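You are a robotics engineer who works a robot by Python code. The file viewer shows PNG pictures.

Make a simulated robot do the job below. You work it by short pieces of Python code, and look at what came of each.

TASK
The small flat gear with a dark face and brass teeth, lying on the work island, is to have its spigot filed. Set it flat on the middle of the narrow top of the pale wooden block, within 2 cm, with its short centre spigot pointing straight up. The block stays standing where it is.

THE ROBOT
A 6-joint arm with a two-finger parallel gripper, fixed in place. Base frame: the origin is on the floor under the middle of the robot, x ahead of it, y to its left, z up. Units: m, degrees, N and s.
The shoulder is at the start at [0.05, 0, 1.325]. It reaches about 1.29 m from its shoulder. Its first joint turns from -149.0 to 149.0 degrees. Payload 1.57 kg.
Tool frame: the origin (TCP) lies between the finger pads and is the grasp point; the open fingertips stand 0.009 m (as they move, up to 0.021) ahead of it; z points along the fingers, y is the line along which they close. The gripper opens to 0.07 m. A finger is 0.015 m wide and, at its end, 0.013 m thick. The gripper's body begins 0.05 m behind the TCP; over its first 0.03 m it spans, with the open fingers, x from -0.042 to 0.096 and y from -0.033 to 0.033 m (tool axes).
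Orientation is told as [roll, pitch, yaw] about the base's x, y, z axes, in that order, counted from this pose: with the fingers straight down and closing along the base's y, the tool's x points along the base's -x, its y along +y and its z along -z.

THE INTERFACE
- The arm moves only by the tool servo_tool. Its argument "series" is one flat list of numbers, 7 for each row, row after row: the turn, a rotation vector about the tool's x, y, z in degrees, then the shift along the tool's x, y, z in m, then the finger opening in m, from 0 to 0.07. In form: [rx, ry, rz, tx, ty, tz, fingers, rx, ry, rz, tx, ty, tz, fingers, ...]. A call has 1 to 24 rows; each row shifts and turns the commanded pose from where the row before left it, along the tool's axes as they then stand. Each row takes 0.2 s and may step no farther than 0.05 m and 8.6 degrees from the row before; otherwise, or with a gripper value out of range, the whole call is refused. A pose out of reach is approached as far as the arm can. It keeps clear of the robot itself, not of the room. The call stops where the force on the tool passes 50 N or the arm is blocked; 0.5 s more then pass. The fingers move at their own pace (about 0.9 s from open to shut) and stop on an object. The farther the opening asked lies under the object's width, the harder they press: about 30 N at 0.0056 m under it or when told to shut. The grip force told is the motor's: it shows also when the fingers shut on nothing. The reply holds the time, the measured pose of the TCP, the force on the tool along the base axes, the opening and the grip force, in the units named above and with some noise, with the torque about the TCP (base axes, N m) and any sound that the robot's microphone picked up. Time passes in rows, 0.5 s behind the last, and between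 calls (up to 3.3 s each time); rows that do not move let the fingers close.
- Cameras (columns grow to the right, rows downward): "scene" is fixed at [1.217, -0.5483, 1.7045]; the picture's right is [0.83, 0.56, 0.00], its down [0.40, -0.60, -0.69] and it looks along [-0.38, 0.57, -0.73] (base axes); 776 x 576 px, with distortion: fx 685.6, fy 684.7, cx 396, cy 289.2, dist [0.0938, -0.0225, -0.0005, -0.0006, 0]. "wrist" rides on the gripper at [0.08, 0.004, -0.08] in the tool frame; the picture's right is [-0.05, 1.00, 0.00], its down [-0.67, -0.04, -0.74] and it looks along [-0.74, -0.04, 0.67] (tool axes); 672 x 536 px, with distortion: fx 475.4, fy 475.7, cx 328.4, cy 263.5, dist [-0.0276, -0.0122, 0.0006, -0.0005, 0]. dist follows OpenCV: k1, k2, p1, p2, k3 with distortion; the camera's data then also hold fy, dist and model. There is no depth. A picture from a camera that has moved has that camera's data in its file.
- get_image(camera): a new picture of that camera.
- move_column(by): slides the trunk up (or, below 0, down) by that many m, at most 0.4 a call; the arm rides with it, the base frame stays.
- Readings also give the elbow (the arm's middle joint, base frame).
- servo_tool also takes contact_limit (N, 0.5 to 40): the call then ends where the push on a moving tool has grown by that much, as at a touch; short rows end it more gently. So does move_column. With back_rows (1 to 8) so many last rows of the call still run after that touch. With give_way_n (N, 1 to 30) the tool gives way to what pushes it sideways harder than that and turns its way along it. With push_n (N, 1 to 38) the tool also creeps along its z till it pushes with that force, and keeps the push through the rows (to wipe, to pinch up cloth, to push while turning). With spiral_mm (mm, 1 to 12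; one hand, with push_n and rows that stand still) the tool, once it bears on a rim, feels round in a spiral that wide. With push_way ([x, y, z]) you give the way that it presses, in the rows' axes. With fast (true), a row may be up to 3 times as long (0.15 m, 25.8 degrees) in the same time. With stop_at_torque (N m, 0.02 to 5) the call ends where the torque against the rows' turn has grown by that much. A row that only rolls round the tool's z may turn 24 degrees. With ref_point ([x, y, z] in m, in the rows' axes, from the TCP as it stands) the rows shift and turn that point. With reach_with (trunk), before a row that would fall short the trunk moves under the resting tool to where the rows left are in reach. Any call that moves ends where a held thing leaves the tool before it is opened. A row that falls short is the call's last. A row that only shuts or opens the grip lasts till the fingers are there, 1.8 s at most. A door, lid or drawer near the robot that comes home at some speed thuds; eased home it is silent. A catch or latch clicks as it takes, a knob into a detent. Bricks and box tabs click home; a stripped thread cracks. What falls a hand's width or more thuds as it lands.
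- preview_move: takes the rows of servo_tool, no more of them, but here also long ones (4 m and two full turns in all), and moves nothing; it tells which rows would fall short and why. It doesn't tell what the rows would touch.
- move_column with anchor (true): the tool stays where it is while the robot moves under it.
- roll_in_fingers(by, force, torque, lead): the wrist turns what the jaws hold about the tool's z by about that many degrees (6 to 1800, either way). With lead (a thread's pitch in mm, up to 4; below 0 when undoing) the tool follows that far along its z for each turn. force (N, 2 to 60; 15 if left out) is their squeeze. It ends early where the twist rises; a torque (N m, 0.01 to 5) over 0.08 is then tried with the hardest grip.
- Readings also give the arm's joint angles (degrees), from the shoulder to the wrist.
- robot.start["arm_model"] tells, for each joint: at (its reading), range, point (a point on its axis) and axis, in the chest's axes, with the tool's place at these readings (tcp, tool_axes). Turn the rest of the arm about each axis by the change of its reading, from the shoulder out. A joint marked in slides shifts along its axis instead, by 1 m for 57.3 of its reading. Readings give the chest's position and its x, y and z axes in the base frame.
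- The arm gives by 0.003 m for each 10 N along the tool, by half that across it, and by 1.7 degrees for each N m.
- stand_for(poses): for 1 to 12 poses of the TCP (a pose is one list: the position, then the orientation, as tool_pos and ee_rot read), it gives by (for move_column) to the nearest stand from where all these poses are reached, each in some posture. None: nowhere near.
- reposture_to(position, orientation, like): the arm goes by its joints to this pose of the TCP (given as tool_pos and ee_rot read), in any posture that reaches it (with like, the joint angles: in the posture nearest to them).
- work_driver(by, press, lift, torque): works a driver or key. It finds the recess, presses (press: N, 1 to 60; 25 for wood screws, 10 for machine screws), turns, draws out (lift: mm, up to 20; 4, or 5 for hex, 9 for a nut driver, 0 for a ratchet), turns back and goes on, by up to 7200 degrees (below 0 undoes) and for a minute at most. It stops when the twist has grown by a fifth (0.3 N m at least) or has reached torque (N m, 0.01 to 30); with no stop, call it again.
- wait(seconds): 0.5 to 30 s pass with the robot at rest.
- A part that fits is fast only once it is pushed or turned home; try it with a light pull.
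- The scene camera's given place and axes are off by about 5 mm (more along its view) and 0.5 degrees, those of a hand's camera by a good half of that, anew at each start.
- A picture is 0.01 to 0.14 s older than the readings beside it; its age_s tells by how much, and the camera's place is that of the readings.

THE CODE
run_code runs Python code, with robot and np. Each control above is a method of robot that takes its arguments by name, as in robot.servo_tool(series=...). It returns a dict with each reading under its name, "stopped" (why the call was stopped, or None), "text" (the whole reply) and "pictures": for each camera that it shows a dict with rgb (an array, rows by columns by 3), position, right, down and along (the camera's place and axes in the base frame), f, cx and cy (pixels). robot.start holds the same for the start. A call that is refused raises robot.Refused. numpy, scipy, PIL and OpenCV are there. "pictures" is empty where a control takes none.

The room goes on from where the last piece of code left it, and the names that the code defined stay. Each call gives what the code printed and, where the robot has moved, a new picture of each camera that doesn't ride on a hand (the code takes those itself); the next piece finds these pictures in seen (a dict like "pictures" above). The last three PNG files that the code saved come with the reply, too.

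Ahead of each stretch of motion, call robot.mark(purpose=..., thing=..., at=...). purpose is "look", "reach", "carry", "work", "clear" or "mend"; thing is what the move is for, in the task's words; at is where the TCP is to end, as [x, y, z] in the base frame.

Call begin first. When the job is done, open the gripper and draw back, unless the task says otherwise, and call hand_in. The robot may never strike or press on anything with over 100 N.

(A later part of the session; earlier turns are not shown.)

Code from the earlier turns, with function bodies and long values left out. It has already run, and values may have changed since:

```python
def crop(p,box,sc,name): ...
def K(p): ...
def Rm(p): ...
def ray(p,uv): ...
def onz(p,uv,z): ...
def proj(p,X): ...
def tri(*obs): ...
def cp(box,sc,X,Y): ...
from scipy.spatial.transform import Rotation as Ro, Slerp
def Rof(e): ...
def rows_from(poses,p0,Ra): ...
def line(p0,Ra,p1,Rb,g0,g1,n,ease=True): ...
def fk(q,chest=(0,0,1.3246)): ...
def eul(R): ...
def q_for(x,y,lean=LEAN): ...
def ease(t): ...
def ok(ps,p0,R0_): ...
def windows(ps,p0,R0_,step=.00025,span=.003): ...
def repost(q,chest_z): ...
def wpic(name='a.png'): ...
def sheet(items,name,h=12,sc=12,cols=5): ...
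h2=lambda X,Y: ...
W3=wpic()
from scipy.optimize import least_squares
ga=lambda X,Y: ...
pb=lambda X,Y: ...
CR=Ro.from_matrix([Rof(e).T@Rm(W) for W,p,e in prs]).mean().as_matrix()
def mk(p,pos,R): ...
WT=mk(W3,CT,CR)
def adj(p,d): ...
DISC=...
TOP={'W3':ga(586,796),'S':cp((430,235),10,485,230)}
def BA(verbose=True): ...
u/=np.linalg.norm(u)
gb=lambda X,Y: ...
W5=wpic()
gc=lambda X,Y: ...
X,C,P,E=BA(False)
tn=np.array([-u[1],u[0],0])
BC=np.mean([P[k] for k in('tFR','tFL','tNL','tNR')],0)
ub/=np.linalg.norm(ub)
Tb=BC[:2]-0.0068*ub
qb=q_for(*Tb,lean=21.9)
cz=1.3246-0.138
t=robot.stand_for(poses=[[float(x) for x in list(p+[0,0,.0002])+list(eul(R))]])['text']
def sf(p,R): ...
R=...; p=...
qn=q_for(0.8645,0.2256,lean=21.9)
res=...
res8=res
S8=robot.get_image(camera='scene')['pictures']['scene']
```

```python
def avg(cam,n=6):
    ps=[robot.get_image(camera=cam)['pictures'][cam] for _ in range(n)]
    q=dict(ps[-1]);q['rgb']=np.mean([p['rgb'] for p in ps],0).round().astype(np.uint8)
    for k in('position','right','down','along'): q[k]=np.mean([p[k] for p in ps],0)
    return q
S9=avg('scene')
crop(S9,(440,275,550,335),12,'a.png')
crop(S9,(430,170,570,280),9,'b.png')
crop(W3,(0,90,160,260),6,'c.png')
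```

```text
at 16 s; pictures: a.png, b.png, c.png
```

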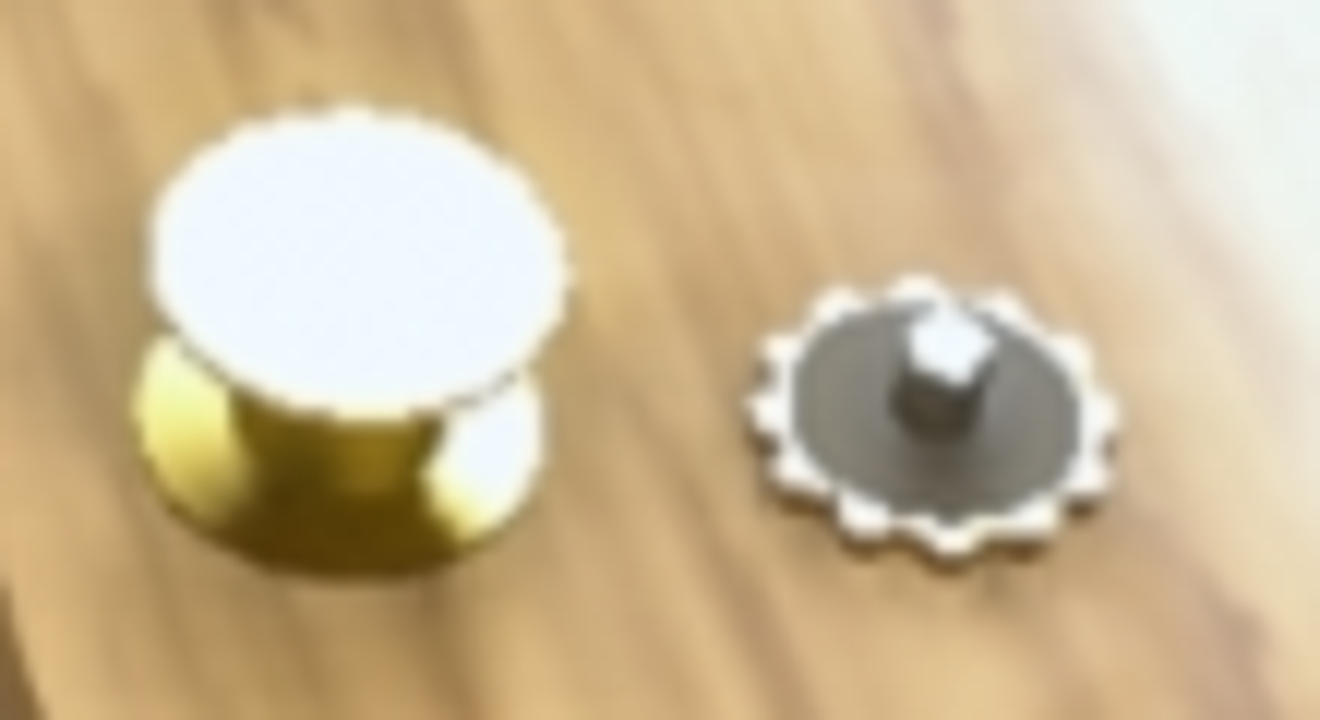

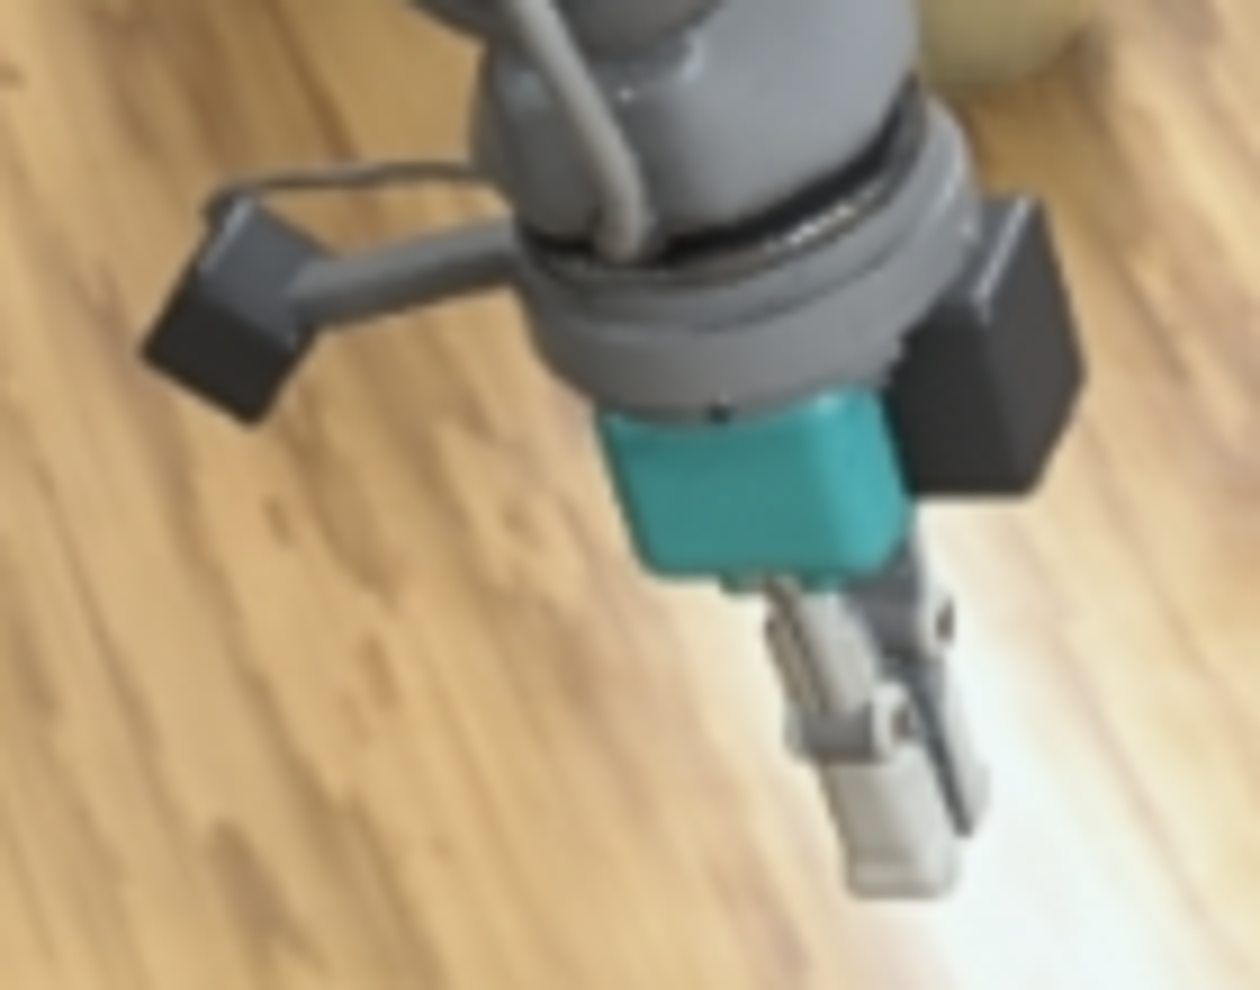

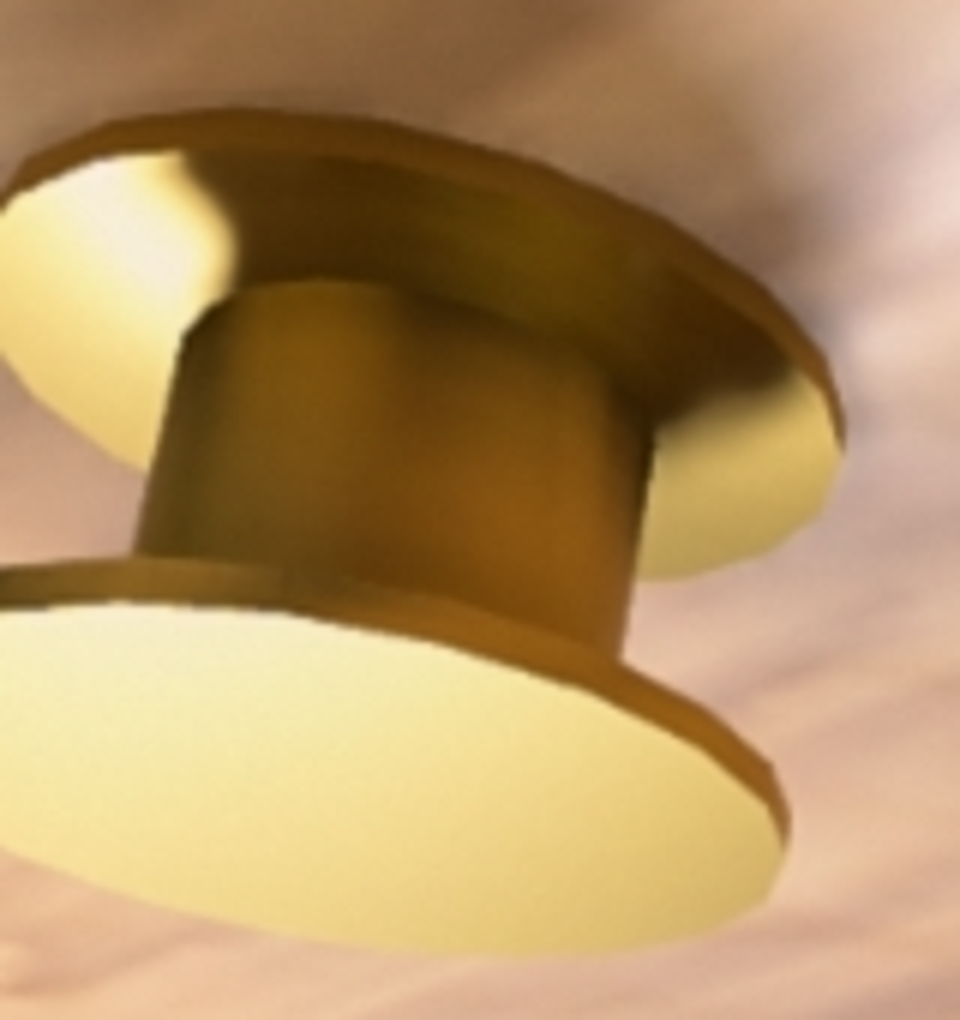

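```python
CS=C['S']
g_face=onz(CS,cp((440,275),12,936,410),E[2]);g_top=onz(CS,cp((440,275),12,950,346),E[3]);print(g_face,g_top)
print('old',onz(CS,cp((430,235),10,477,286),E[2]),onz(CS,TOP['S'],E[3]),E[:2])
pts=[cp((0,90),6,*q) for q in[(130,602),(440,645),(690,740),(785,850),(700,935),(500,957),(200,912),(5,850)]]
def f(x):
    return [np.linalg.norm(onz(C['W3'],uv,x[2])[:2]-x[:2])-x[3] for uv in pts]+list(onz(CS,cp((440,275),12,360,262),x[2])[:2]-x[:2])
sp=least_squares(f,[.9,.13,.915,.028]).x;print('spool',sp)
G2=(g_face[:2]+g_top[:2])/2;u2=G2-[.05,0];u2/=np.linalg.norm(u2);t2=np.array([-u2[1],u2[0]])
print('G2',G2,'spool rel',(sp[:2]-G2)@u2,(sp[:2]-G2)@t2)
pc=np.array(res8['tool_pos']);Rc=Rof(res8['ee_rot'])
for q in((140,352),(255,428),(310,345),(195,275)):
    o,d=ray(CS,cp((430,170),9,*q));ol=Rc.T@(o-pc);dl=Rc.T@d
    for yy in(-.008,-.012):
        Y=ol+dl*(yy-ol[1])/dl[1];print(q,Y,'dz',(Rc@Y)[2])
W9=avg('wrist');Rn=Ro.from_matrix(Rm(W9)@CR.T).as_matrix();print('tool now',W9['position']-Rn@np.array([.08,.004,-.08]),eul(Rn))
```

```text
[0.9745 0.1717 0.8849] [0.9748 0.1712 0.8982]
old [0.8709 0.2269 0.8849] [0.8711 0.2269 0.8982] [0.8712 0.227 ]
spool [0.9086 0.129  0.9123 0.0269]
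G2 [0.9746 0.1715] spool rel -0.07271900618777778 -0.029700974835504372
(140, 352) [ 0.1026 -0.008  -0.0938] dz 0.04936142948682455
(140, 352) [ 0.1001 -0.012  -0.0966] dz 0.052885285489113844
(255, 428) [ 0.0872 -0.008  -0.078 ] dz 0.040371882671191725
(255, 428) [ 0.0847 -0.012  -0.0809] dz 0.043945355723764505
(310, 345) [ 0.0727 -0.008  -0.0936] dz 0.06022340062658569
(310, 345) [ 0.0703 -0.012  -0.0964] dz 0.06368730488945214
(195, 275) [ 0.0883 -0.008  -0.108 ] dz 0.06785211934752267
(195, 275) [ 0.0858 -0.012  -0.1107] dz 0.07127391753673075
tool now [0.9791 0.162  1.0138] [  0.4088 -21.6209  10.0542]
at 16 s; pictures: none, as the robot has not moved
```

```python
def tool_now(n=8):
    W=avg('wrist',n);Rn=Ro.from_matrix(Rm(W)@CR.T).as_matrix();return W['position']-Rn@np.array([.08,.004,-.08]),Rn,W
pn,Rn,_=tool_now();print(pn,eul(Rn))
T2=G2-0.0062*u2;q2=q_for(*T2,lean=21.9);pt,Rt=fk(q2,(0,0,cz));print(pt,eul(Rt))
r=rows_from(line(pn,Rn,pt,Rt,0,.03,3),pn,Rn);pv=robot.preview_move(series=r)['text'];print(pv)
if 'every' in pv:
    robot.mark(purpose='mend',thing='small flat gear',at=[float(T2[0]),float(T2[1]),0.9075])
    res=robot.servo_tool(series=r);print(res['text'])
    pn,Rn,_=tool_now();d=G2-pn[:2];print(pn,eul(Rn),'radial',d@u2,'tang',d@t2)
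```

```text
[0.9791 0.162  1.0138] [  0.4088 -21.6209  10.0542]
[0.9685 0.1703 1.0142] [ -0.0078 -21.9081  10.5053]
every row is in reach
t: 16.5
tool_pos: [0.9655, 0.1736, 1.0148]
ee_rot: [-0.1, -21.7, 10.6]
force: [0.3, -0.1, 0.3]
ft_torque: [0.02, 0.02, 0.05]
finger_gap: 0.0303
gripper_force: 0.0
joint angles: [-10.7, 0.0, 11.1, 10.9, -0.3, -68.2, 0.2]
elbow: [0.8001, 0.1427, 1.1897]
joints allow a turn about the tool's z of: [170.0, -170.0]
trunk travel left (down, up): [-0.682, 0.288]
chest position: [0.0004, -0.0006, 1.1873]
chest axes: [[1.0, 0.0, -0.0001], [0.0, 1.0, 0.0], [0.0001, 0.0, 1.0]]
[0.9658 0.1715 1.0154] [ -0.204  -21.7516  10.8248] radial 0.00868211823702753 tang -0.0016583700911927055
at 17 s; pictures: scene
```

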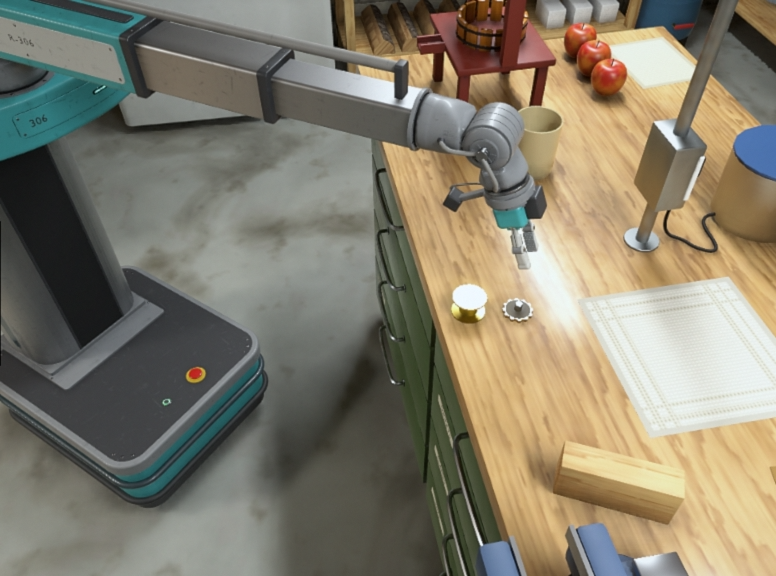

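```python
robot.mark(purpose='mend',thing='small flat gear',at=[float(T2[0]),float(T2[1]),0.9075])
res=robot.move_column(by=-0.088);print(res['text']);res10=res
W10=wpic();crop(W10,(220,20,420,190),6,'b.png')
pn,Rn,_=tool_now(1);print(pn,eul(Rn))
```

```text
t: 18.1
tool_pos: [0.966, 0.172, 0.9247]
ee_rot: [-0.2, -21.7, 10.6]
force: [-0.1, -0.4, -0.2]
ft_torque: [-0.03, 0.03, -0.01]
finger_gap: 0.0303
gripper_force: 0.0
joint angles: [-10.7, 0.0, 11.0, 10.9, -0.3, -68.2, 0.2]
elbow: [0.8008, 0.1413, 1.1001]
trunk travel left (down, up): [-0.594, 0.376]
chest position: [0.0012, -0.0006, 1.0993]
chest axes: [[1.0, 0.0, -0.0002], [0.0, 1.0, -0.0001], [0.0002, 0.0001, 1.0]]
[0.9657 0.1724 0.9262] [ -0.1296 -21.7551  10.7376]
at 18 s; pictures: scene, a.png, b.png
```

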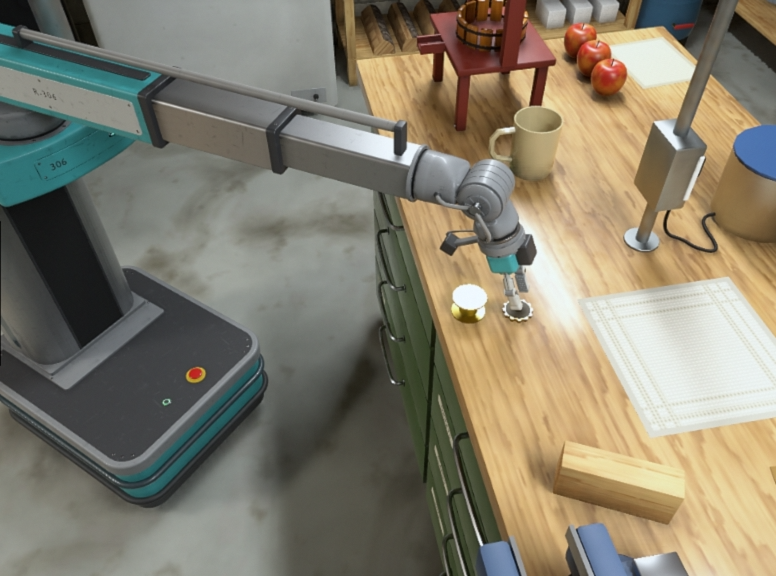

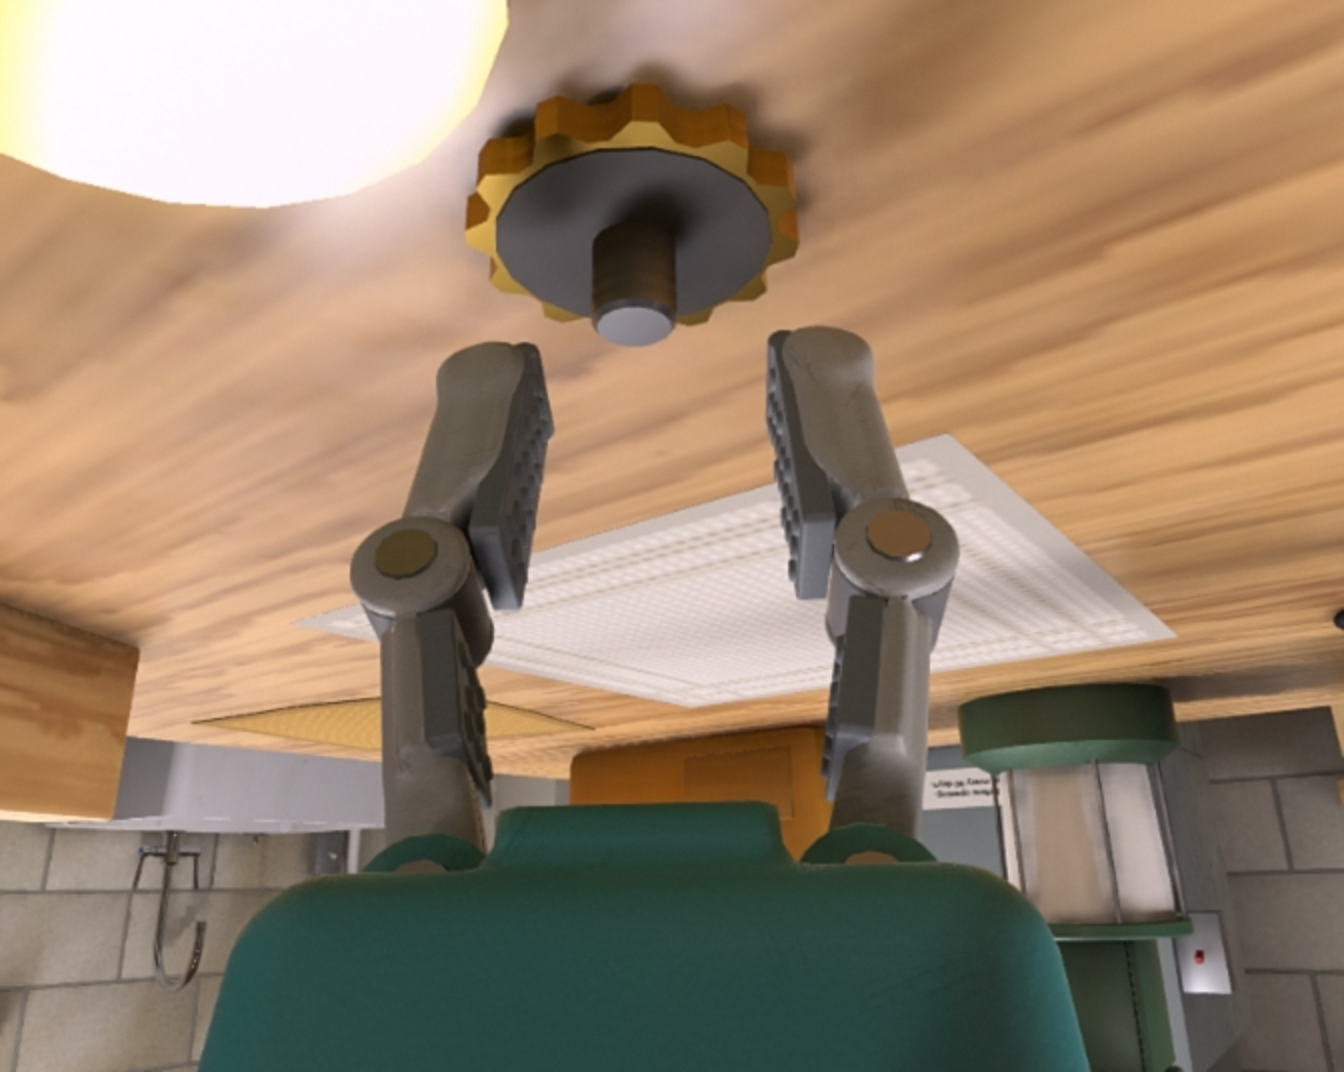

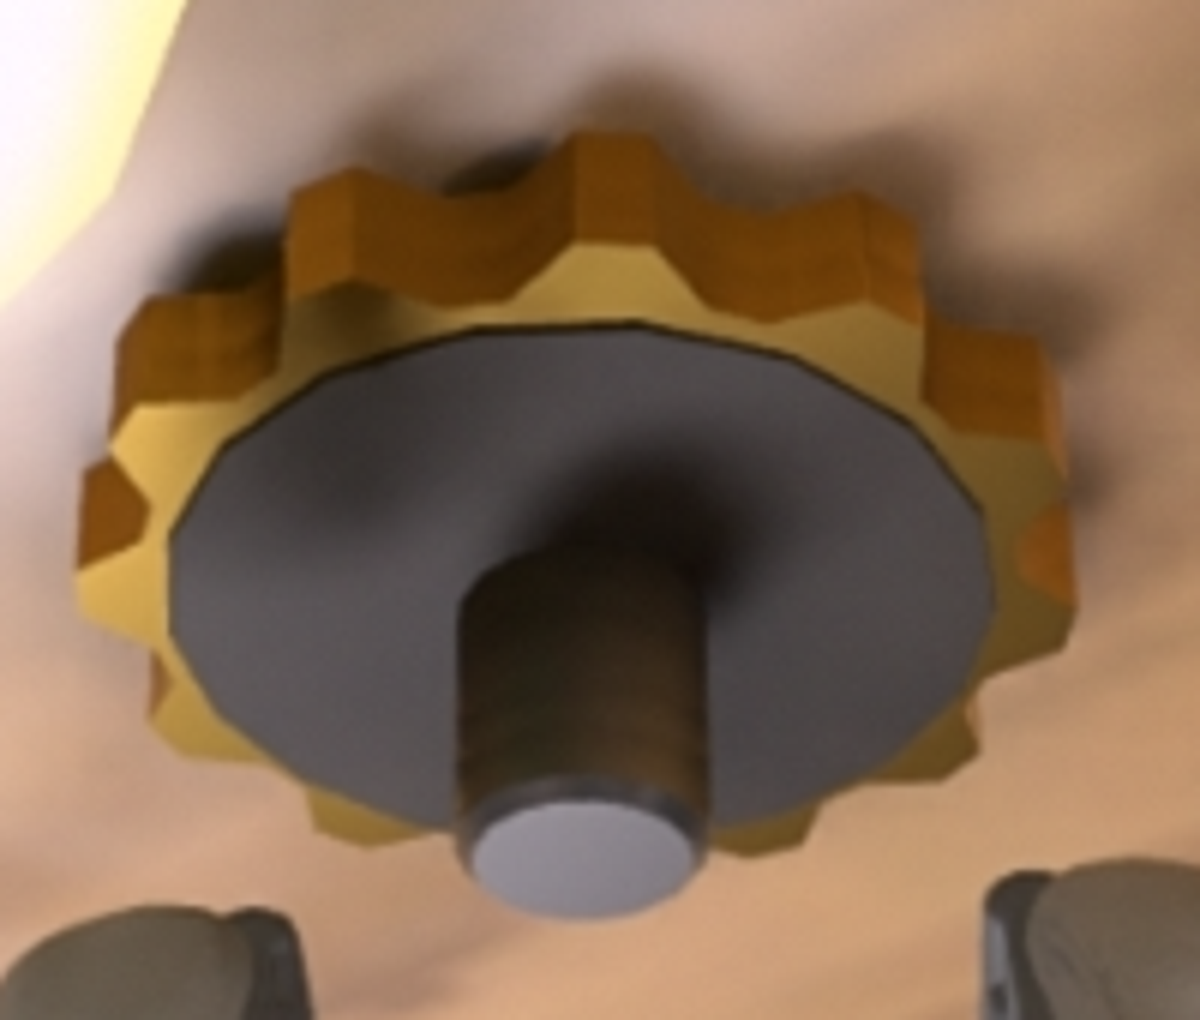

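```python
C10=adj(W10,X[6:12]);gd=lambda a,b:cp((220,20),6,a,b)
D10=[gd(*q) for q in[(170,625),(172,540),(228,450),(335,380),(478,335),(638,330),(792,362),(912,430),(980,515),(993,605),(958,700),(880,770),(325,793),(220,715)]]
def fit_gear(Cv,disc,top):
    def f(x):
        r=[(np.linalg.norm(onz(Cv,uv,x[2])[:2]-x[:2])-E[4])/.0003 for uv in disc]
        return r+list((proj(Cv,x+[0,0,E[3]-E[2]])[0]-top)/.6)
    return least_squares(f,onz(Cv,top,Cv['position'][2]-.08)).x
g=fit_gear(C10,D10,gd(582,860));print(g,onz(C10,gd(582,860),E[3]))
for gg in (g,onz(C10,gd(582,860),E[3])):
    d=gg[:2]-pn[:2];print('radial',d@u2,'tang',d@t2)
print('tcp above face',pn[2]-g[2])
# same measure for the first grip
def tool_of(W):
    Rn=Ro.from_matrix(Rm(W)@CR.T).as_matrix();return W['position']-Rn@np.array([.08,.004,-.08]),Rn
g5=fit_gear(adj(W5,X[6:12]),DISC['W5'],TOP['W5']);p5,_=tool_of(W5);d=g5-p5;print('first grip',d[:2]@u,d[:2]@tn[:2],-d[2])
```

```text
[0.9756 0.1713 0.8851] [0.976  0.1712 0.8982]
radial 0.00957364481753417 tang -0.002892371632963147
radial 0.009868948914553055 tang -0.0030375401752771613
tcp above face 0.04103306420197117
first grip 0.006906166278921118 -0.00057984017340042 0.024108255608251916
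at 18 s; pictures: none, as the robot has not moved
```

```python
T2=np.array([0.9758,0.17125])-0.0053*u2
q2=q_for(*T2,lean=21.85);pt,Rt=fk(q2);pt[2]=pn[2]+.0001
r=rows_from([(pt,Rt,.03)],pn,Rn);pv=robot.preview_move(series=r)['text'];print(np.array(r),pv)
robot.mark(purpose='mend',thing='small flat gear',at=[float(T2[0]),float(T2[1]),0.9075])
res=robot.servo_tool(series=r);print(res['tool_pos'],res['ee_rot'],res['stopped'])
res=robot.move_column(by=-0.0186,contact_limit=4);print(res['text']);res11=res
W11=wpic();crop(W11,(200,100,460,320),5,'b.png')
```

```text
[-0.0259 -0.1028  0.2398 -0.0041 -0.0029  0.0015  0.03  ] every row is in reach
[0.9714, 0.1697, 0.9256] [0.0, -22.0, 10.2] None
t: 20.3
tool_pos: [0.9707, 0.1703, 0.9084]
ee_rot: [-0.1, -21.8, 10.2]
force: [0.7, 0.0, -0.8]
ft_torque: [-0.02, -0.01, -0.01]
finger_gap: 0.0303
gripper_force: 0.0
joint angles: [-10.5, 0.0, 11.2, 11.0, -0.2, -68.1, 0.3]
elbow: [0.8021, 0.1403, 1.0795]
trunk travel left (down, up): [-0.575, 0.395]
chest position: [0.0012, 0.0005, 1.081]
chest axes: [[1.0, 0.0, -0.0002], [0.0, 1.0, -0.0001], [0.0002, 0.0001, 1.0]]
at 20 s; pictures: scene, a.png, b.png
```

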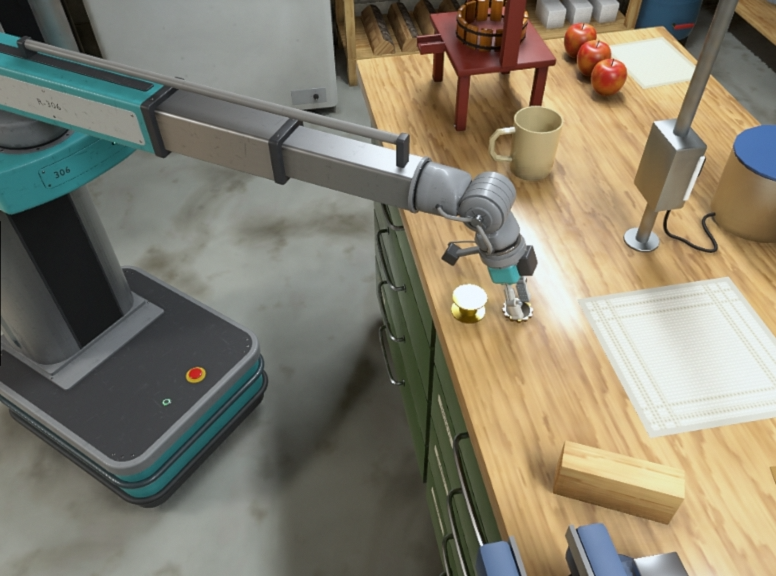

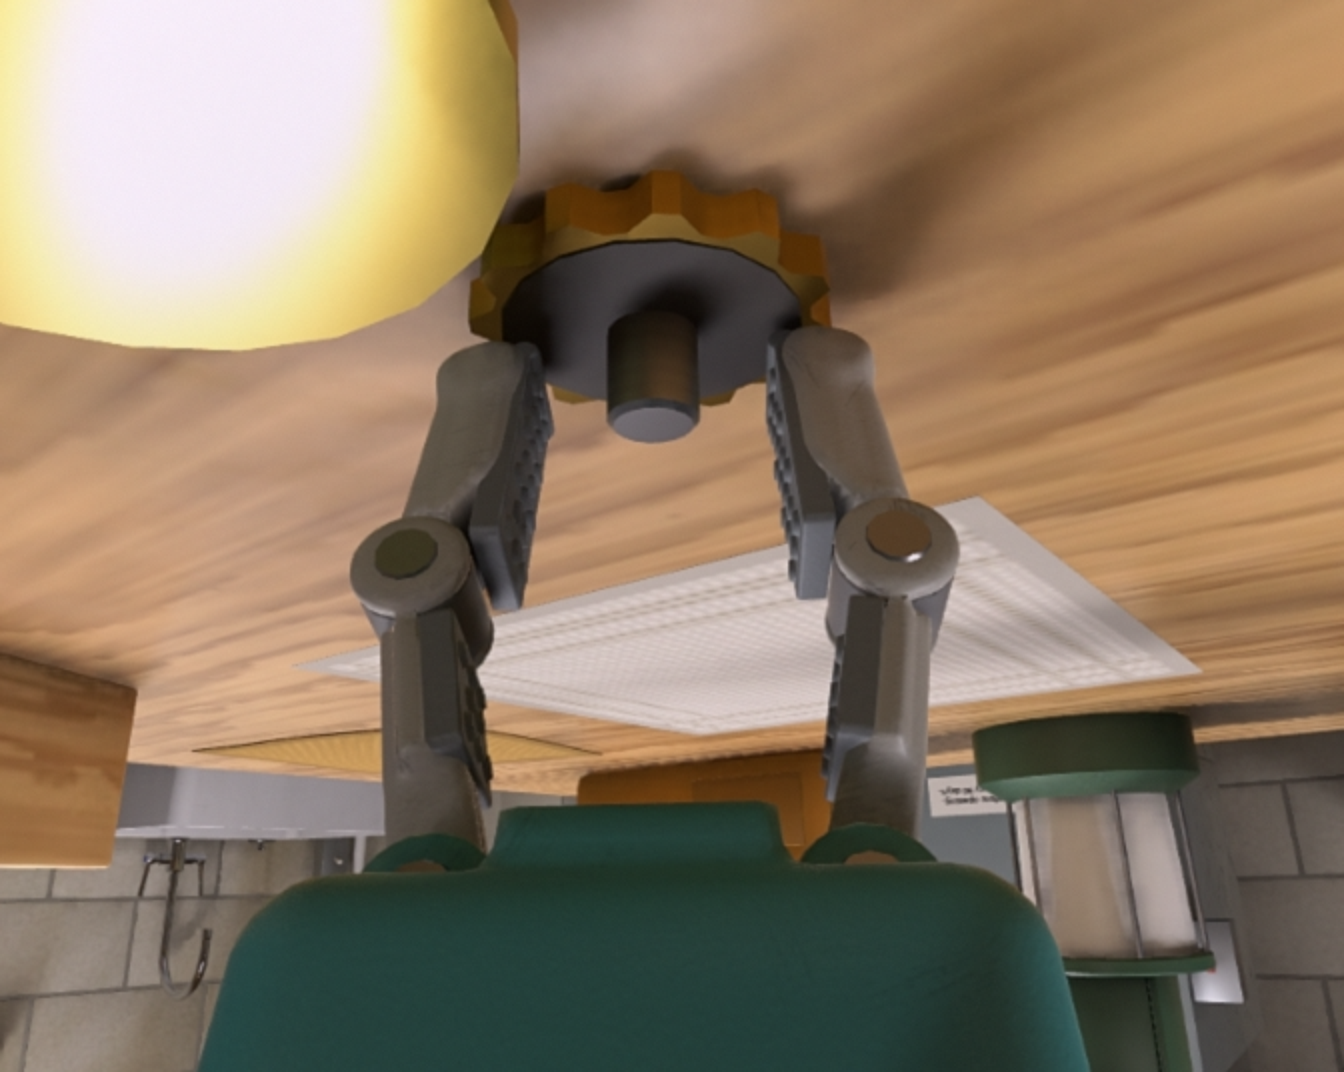

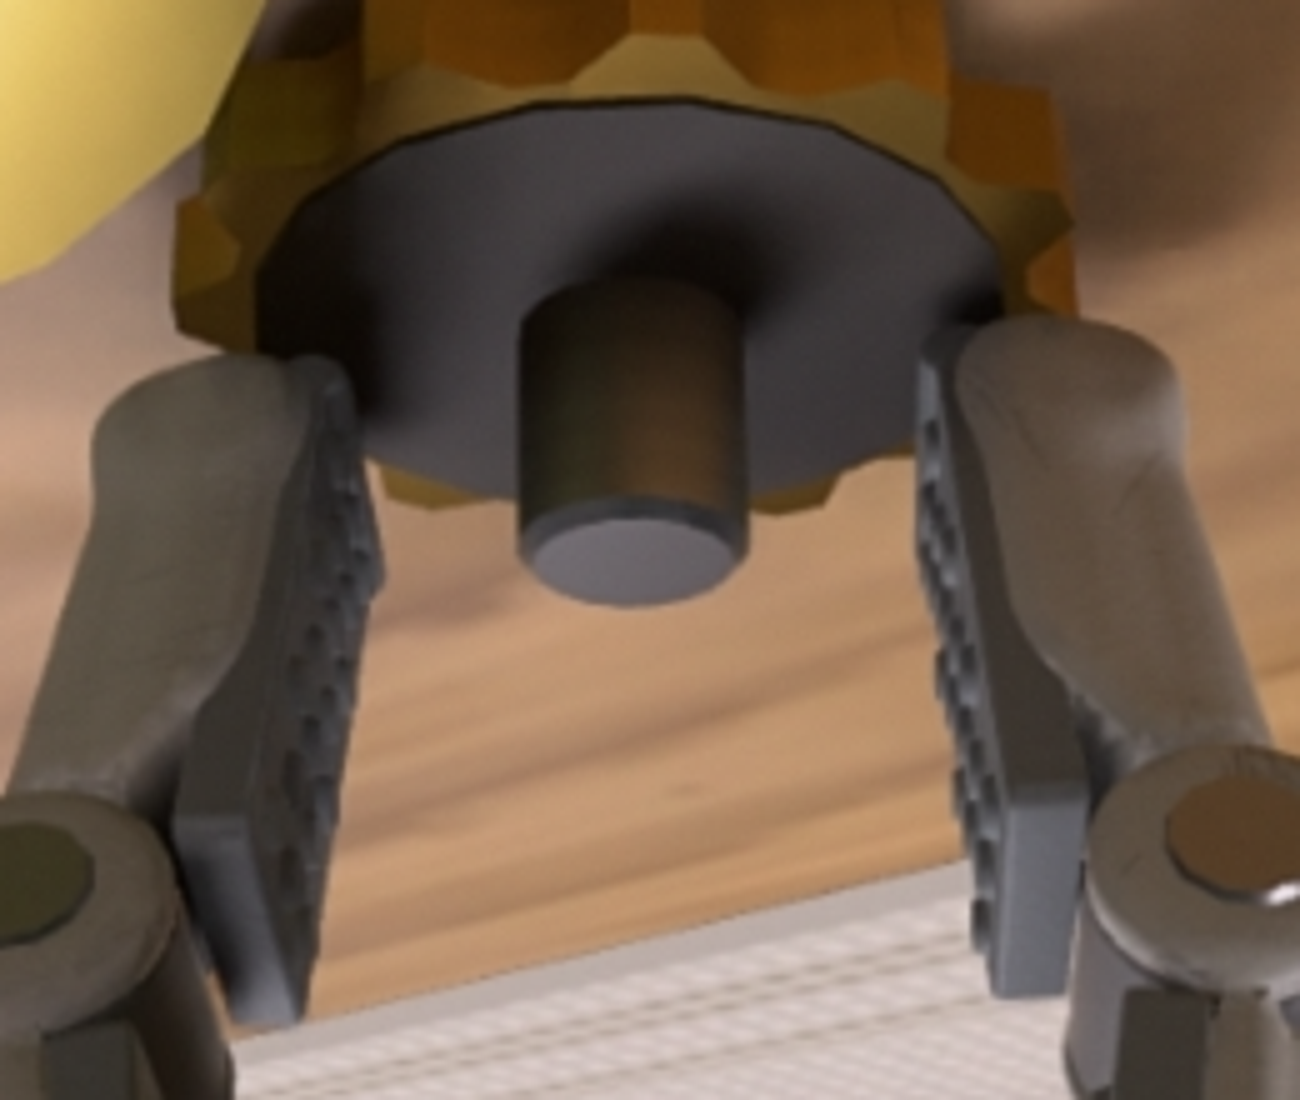

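```python
C11=adj(W11,X[6:12])
D11=[gc(*q) for q in[(257,275),(305,205),(402,148),(540,110),(690,103),(830,130),(940,185),(1000,255),(400,468),(850,462)]]
g11=fit_gear(C11,D11,gc(634,563));p11,R11=tool_of(W11);d=g11-p11;print(p11,g11,d[:2]@u2,d[:2]@t2,-d[2])
Wc=adj(WT,X[6:12])
# pad tip corners in the tool frame from their spacing (known gap)
for a,b in(((343,372),(923,345)),((384,575),(918,548))):
    s=least_squares(lambda x:np.r_[proj(Wc,[x[0],x[2]-.0152,x[1]])[0]-gc(*a),proj(Wc,[x[0],x[2]+.0152,x[1]])[0]-gc(*b)],[0,.02,0]).x
    Yc=np.linalg.inv(Rm(Wc))@(np.array([s[0],s[2],s[1]])-Wc['position']);Y=C11['position']+Rm(C11)@Yc
    print(s,'radial',(Y-g11)[:2]@u2,'above face',(Y-g11)[2])
```

```text
[0.9704 0.1704 0.9093] [0.9751 0.171  0.8858] 0.004731531814149197 -0.0002449854479169744 0.0234721695735417
[ 0.0051  0.021  -0.0002] radial -0.0013154857491419385 above face 0.0022608545293408833
[-0.0093  0.0211 -0.0001] radial 0.012085830026216673 above face 0.007507898016438919
at 20 s; pictures: none, as the robot has not moved
```

```python
robot.mark(purpose='mend',thing='small flat gear',at=[0.9705,0.1703,0.9085])
res=robot.servo_tool(series=[0,0,0,0,0,0,0.0]);print(res['text']);res12=res
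W12=wpic();crop(W12,(200,70,460,290),5,'b.png')
S12=avg('scene');crop(S12,(475,255,555,335),12,'c.png')
```

```text
t: 21.3
tool_pos: [0.9708, 0.1705, 0.9091]
ee_rot: [-0.1, -21.8, 10.2]
force: [-1.5, 0.5, -0.8]
mean force: [0.11, -0.2, 0.02]
ft_torque: [0.02, 0.0, 0.0]
finger_gap: 0.0112
gripper_force: 30.3
joint angles: [-10.6, 0.0, 11.2, 11.0, -0.2, -68.1, 0.4]
elbow: [0.8032, 0.1439, 1.0829]
joints allow a turn about the tool's z of: [170.0, -170.0]
trunk travel left (down, up): [-0.575, 0.395]
chest position: [0.0012, 0.0004, 1.081]
chest axes: [[1.0, 0.0, -0.0002], [0.0, 1.0, 0.0], [0.0002, 0.0, 1.0]]
at 21 s; pictures: scene, a.png, b.png, c.png
```

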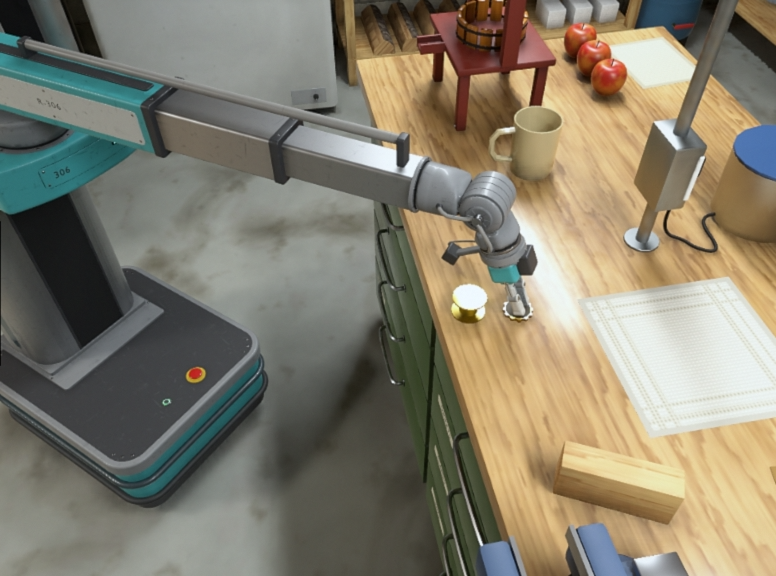

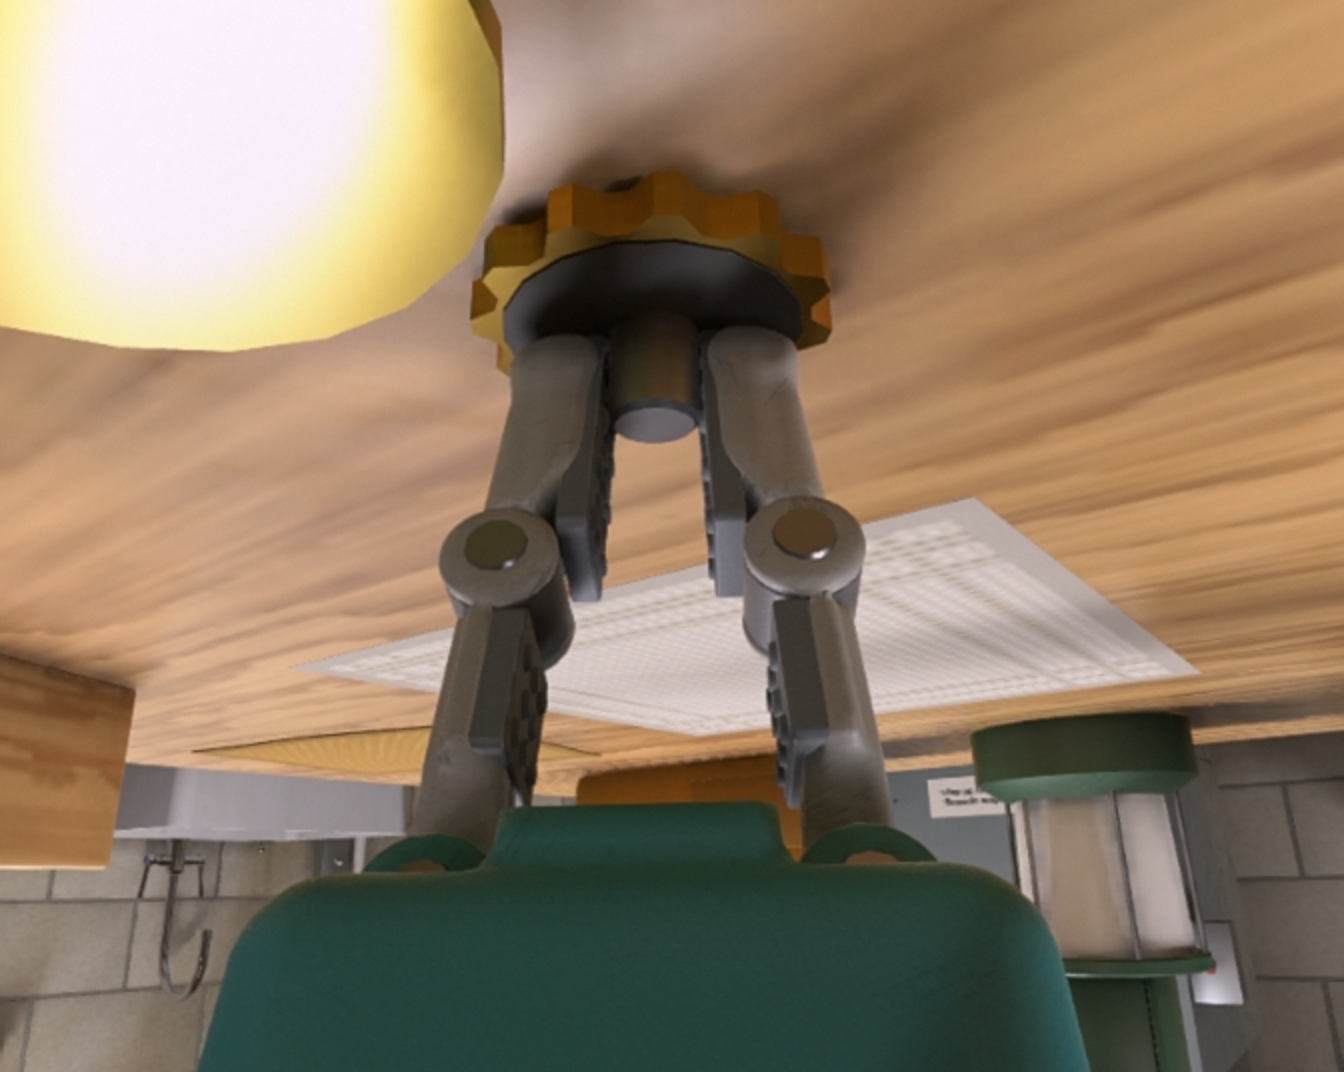

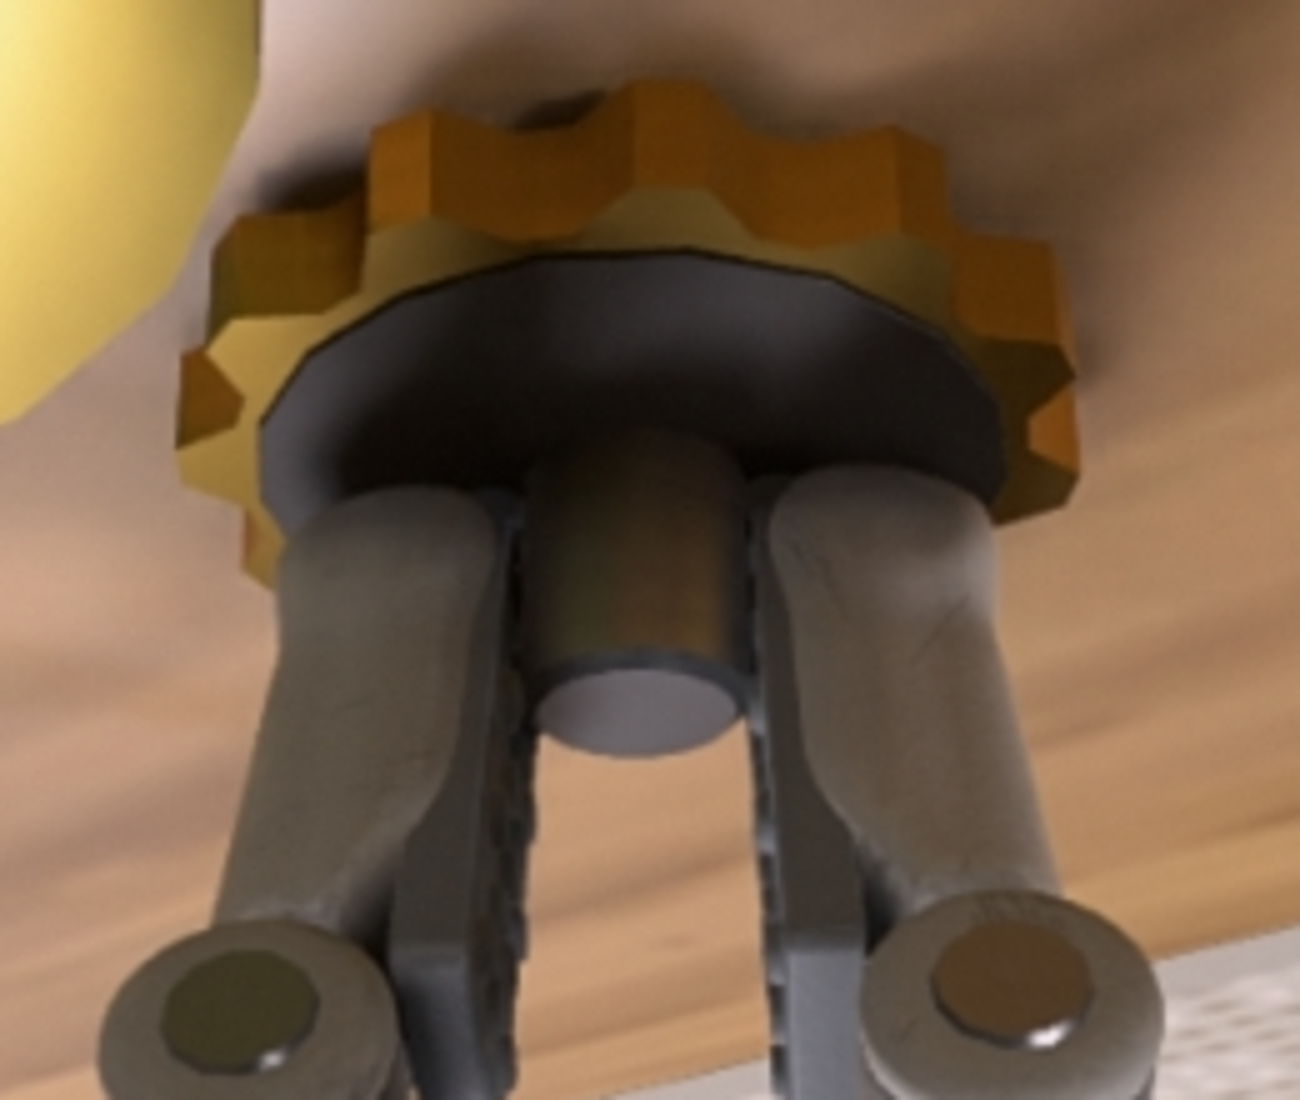

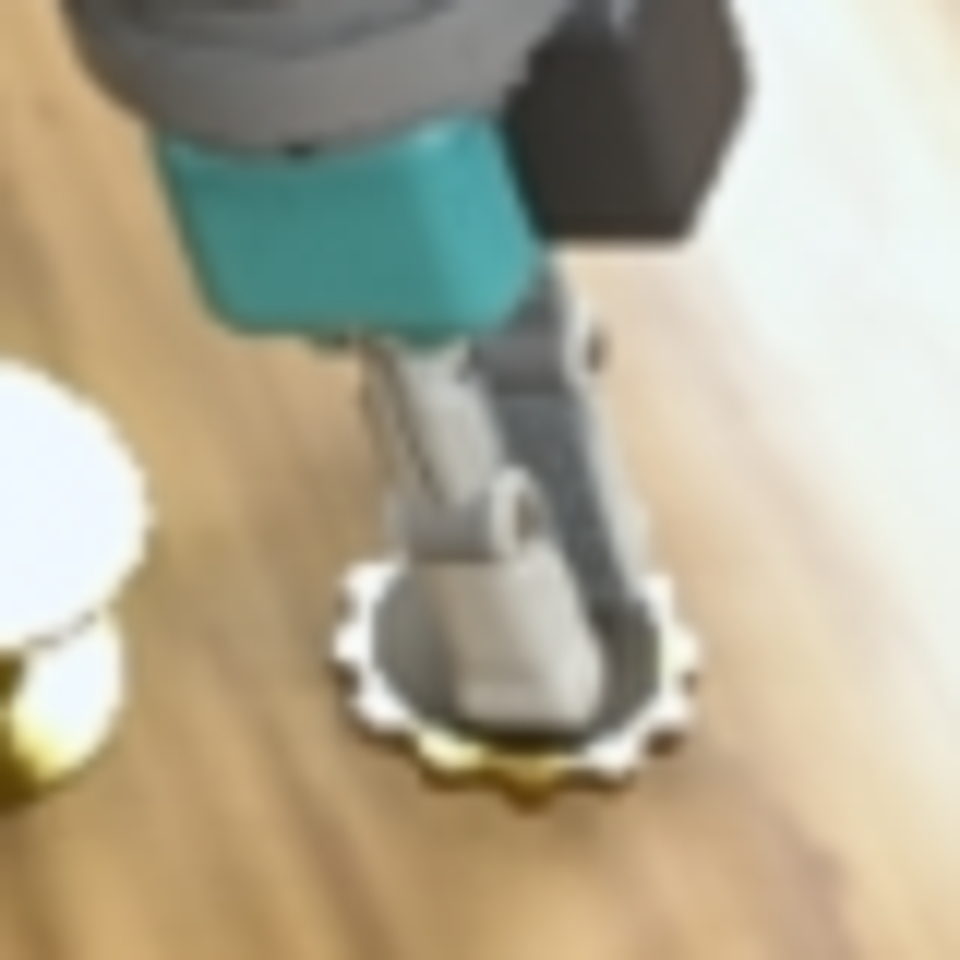

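```python
robot.mark(purpose='carry',thing='small flat gear',at=[1.207,-0.044,0.977])
res=robot.move_column(by=0.088);print(res['text']);res13=res
W13=wpic();crop(W13,(200,70,460,290),5,'b.png')
```

```text
t: 22.9
tool_pos: [0.9715, 0.1709, 0.995]
ee_rot: [-0.1, -21.8, 10.2]
force: [-0.2, 0.1, -1.2]
ft_torque: [-0.01, 0.01, 0.01]
finger_gap: 0.0112
gripper_force: 30.1
joint angles: [-10.5, 0.0, 11.2, 11.0, -0.2, -68.1, 0.3]
elbow: [0.803, 0.1413, 1.1671]
trunk travel left (down, up): [-0.663, 0.307]
chest position: [-0.0002, -0.0011, 1.1692]
chest axes: [[1.0, 0.0, -0.0003], [0.0, 1.0, -0.0001], [0.0003, 0.0001, 1.0]]
at 23 s; pictures: scene, a.png, b.png
```

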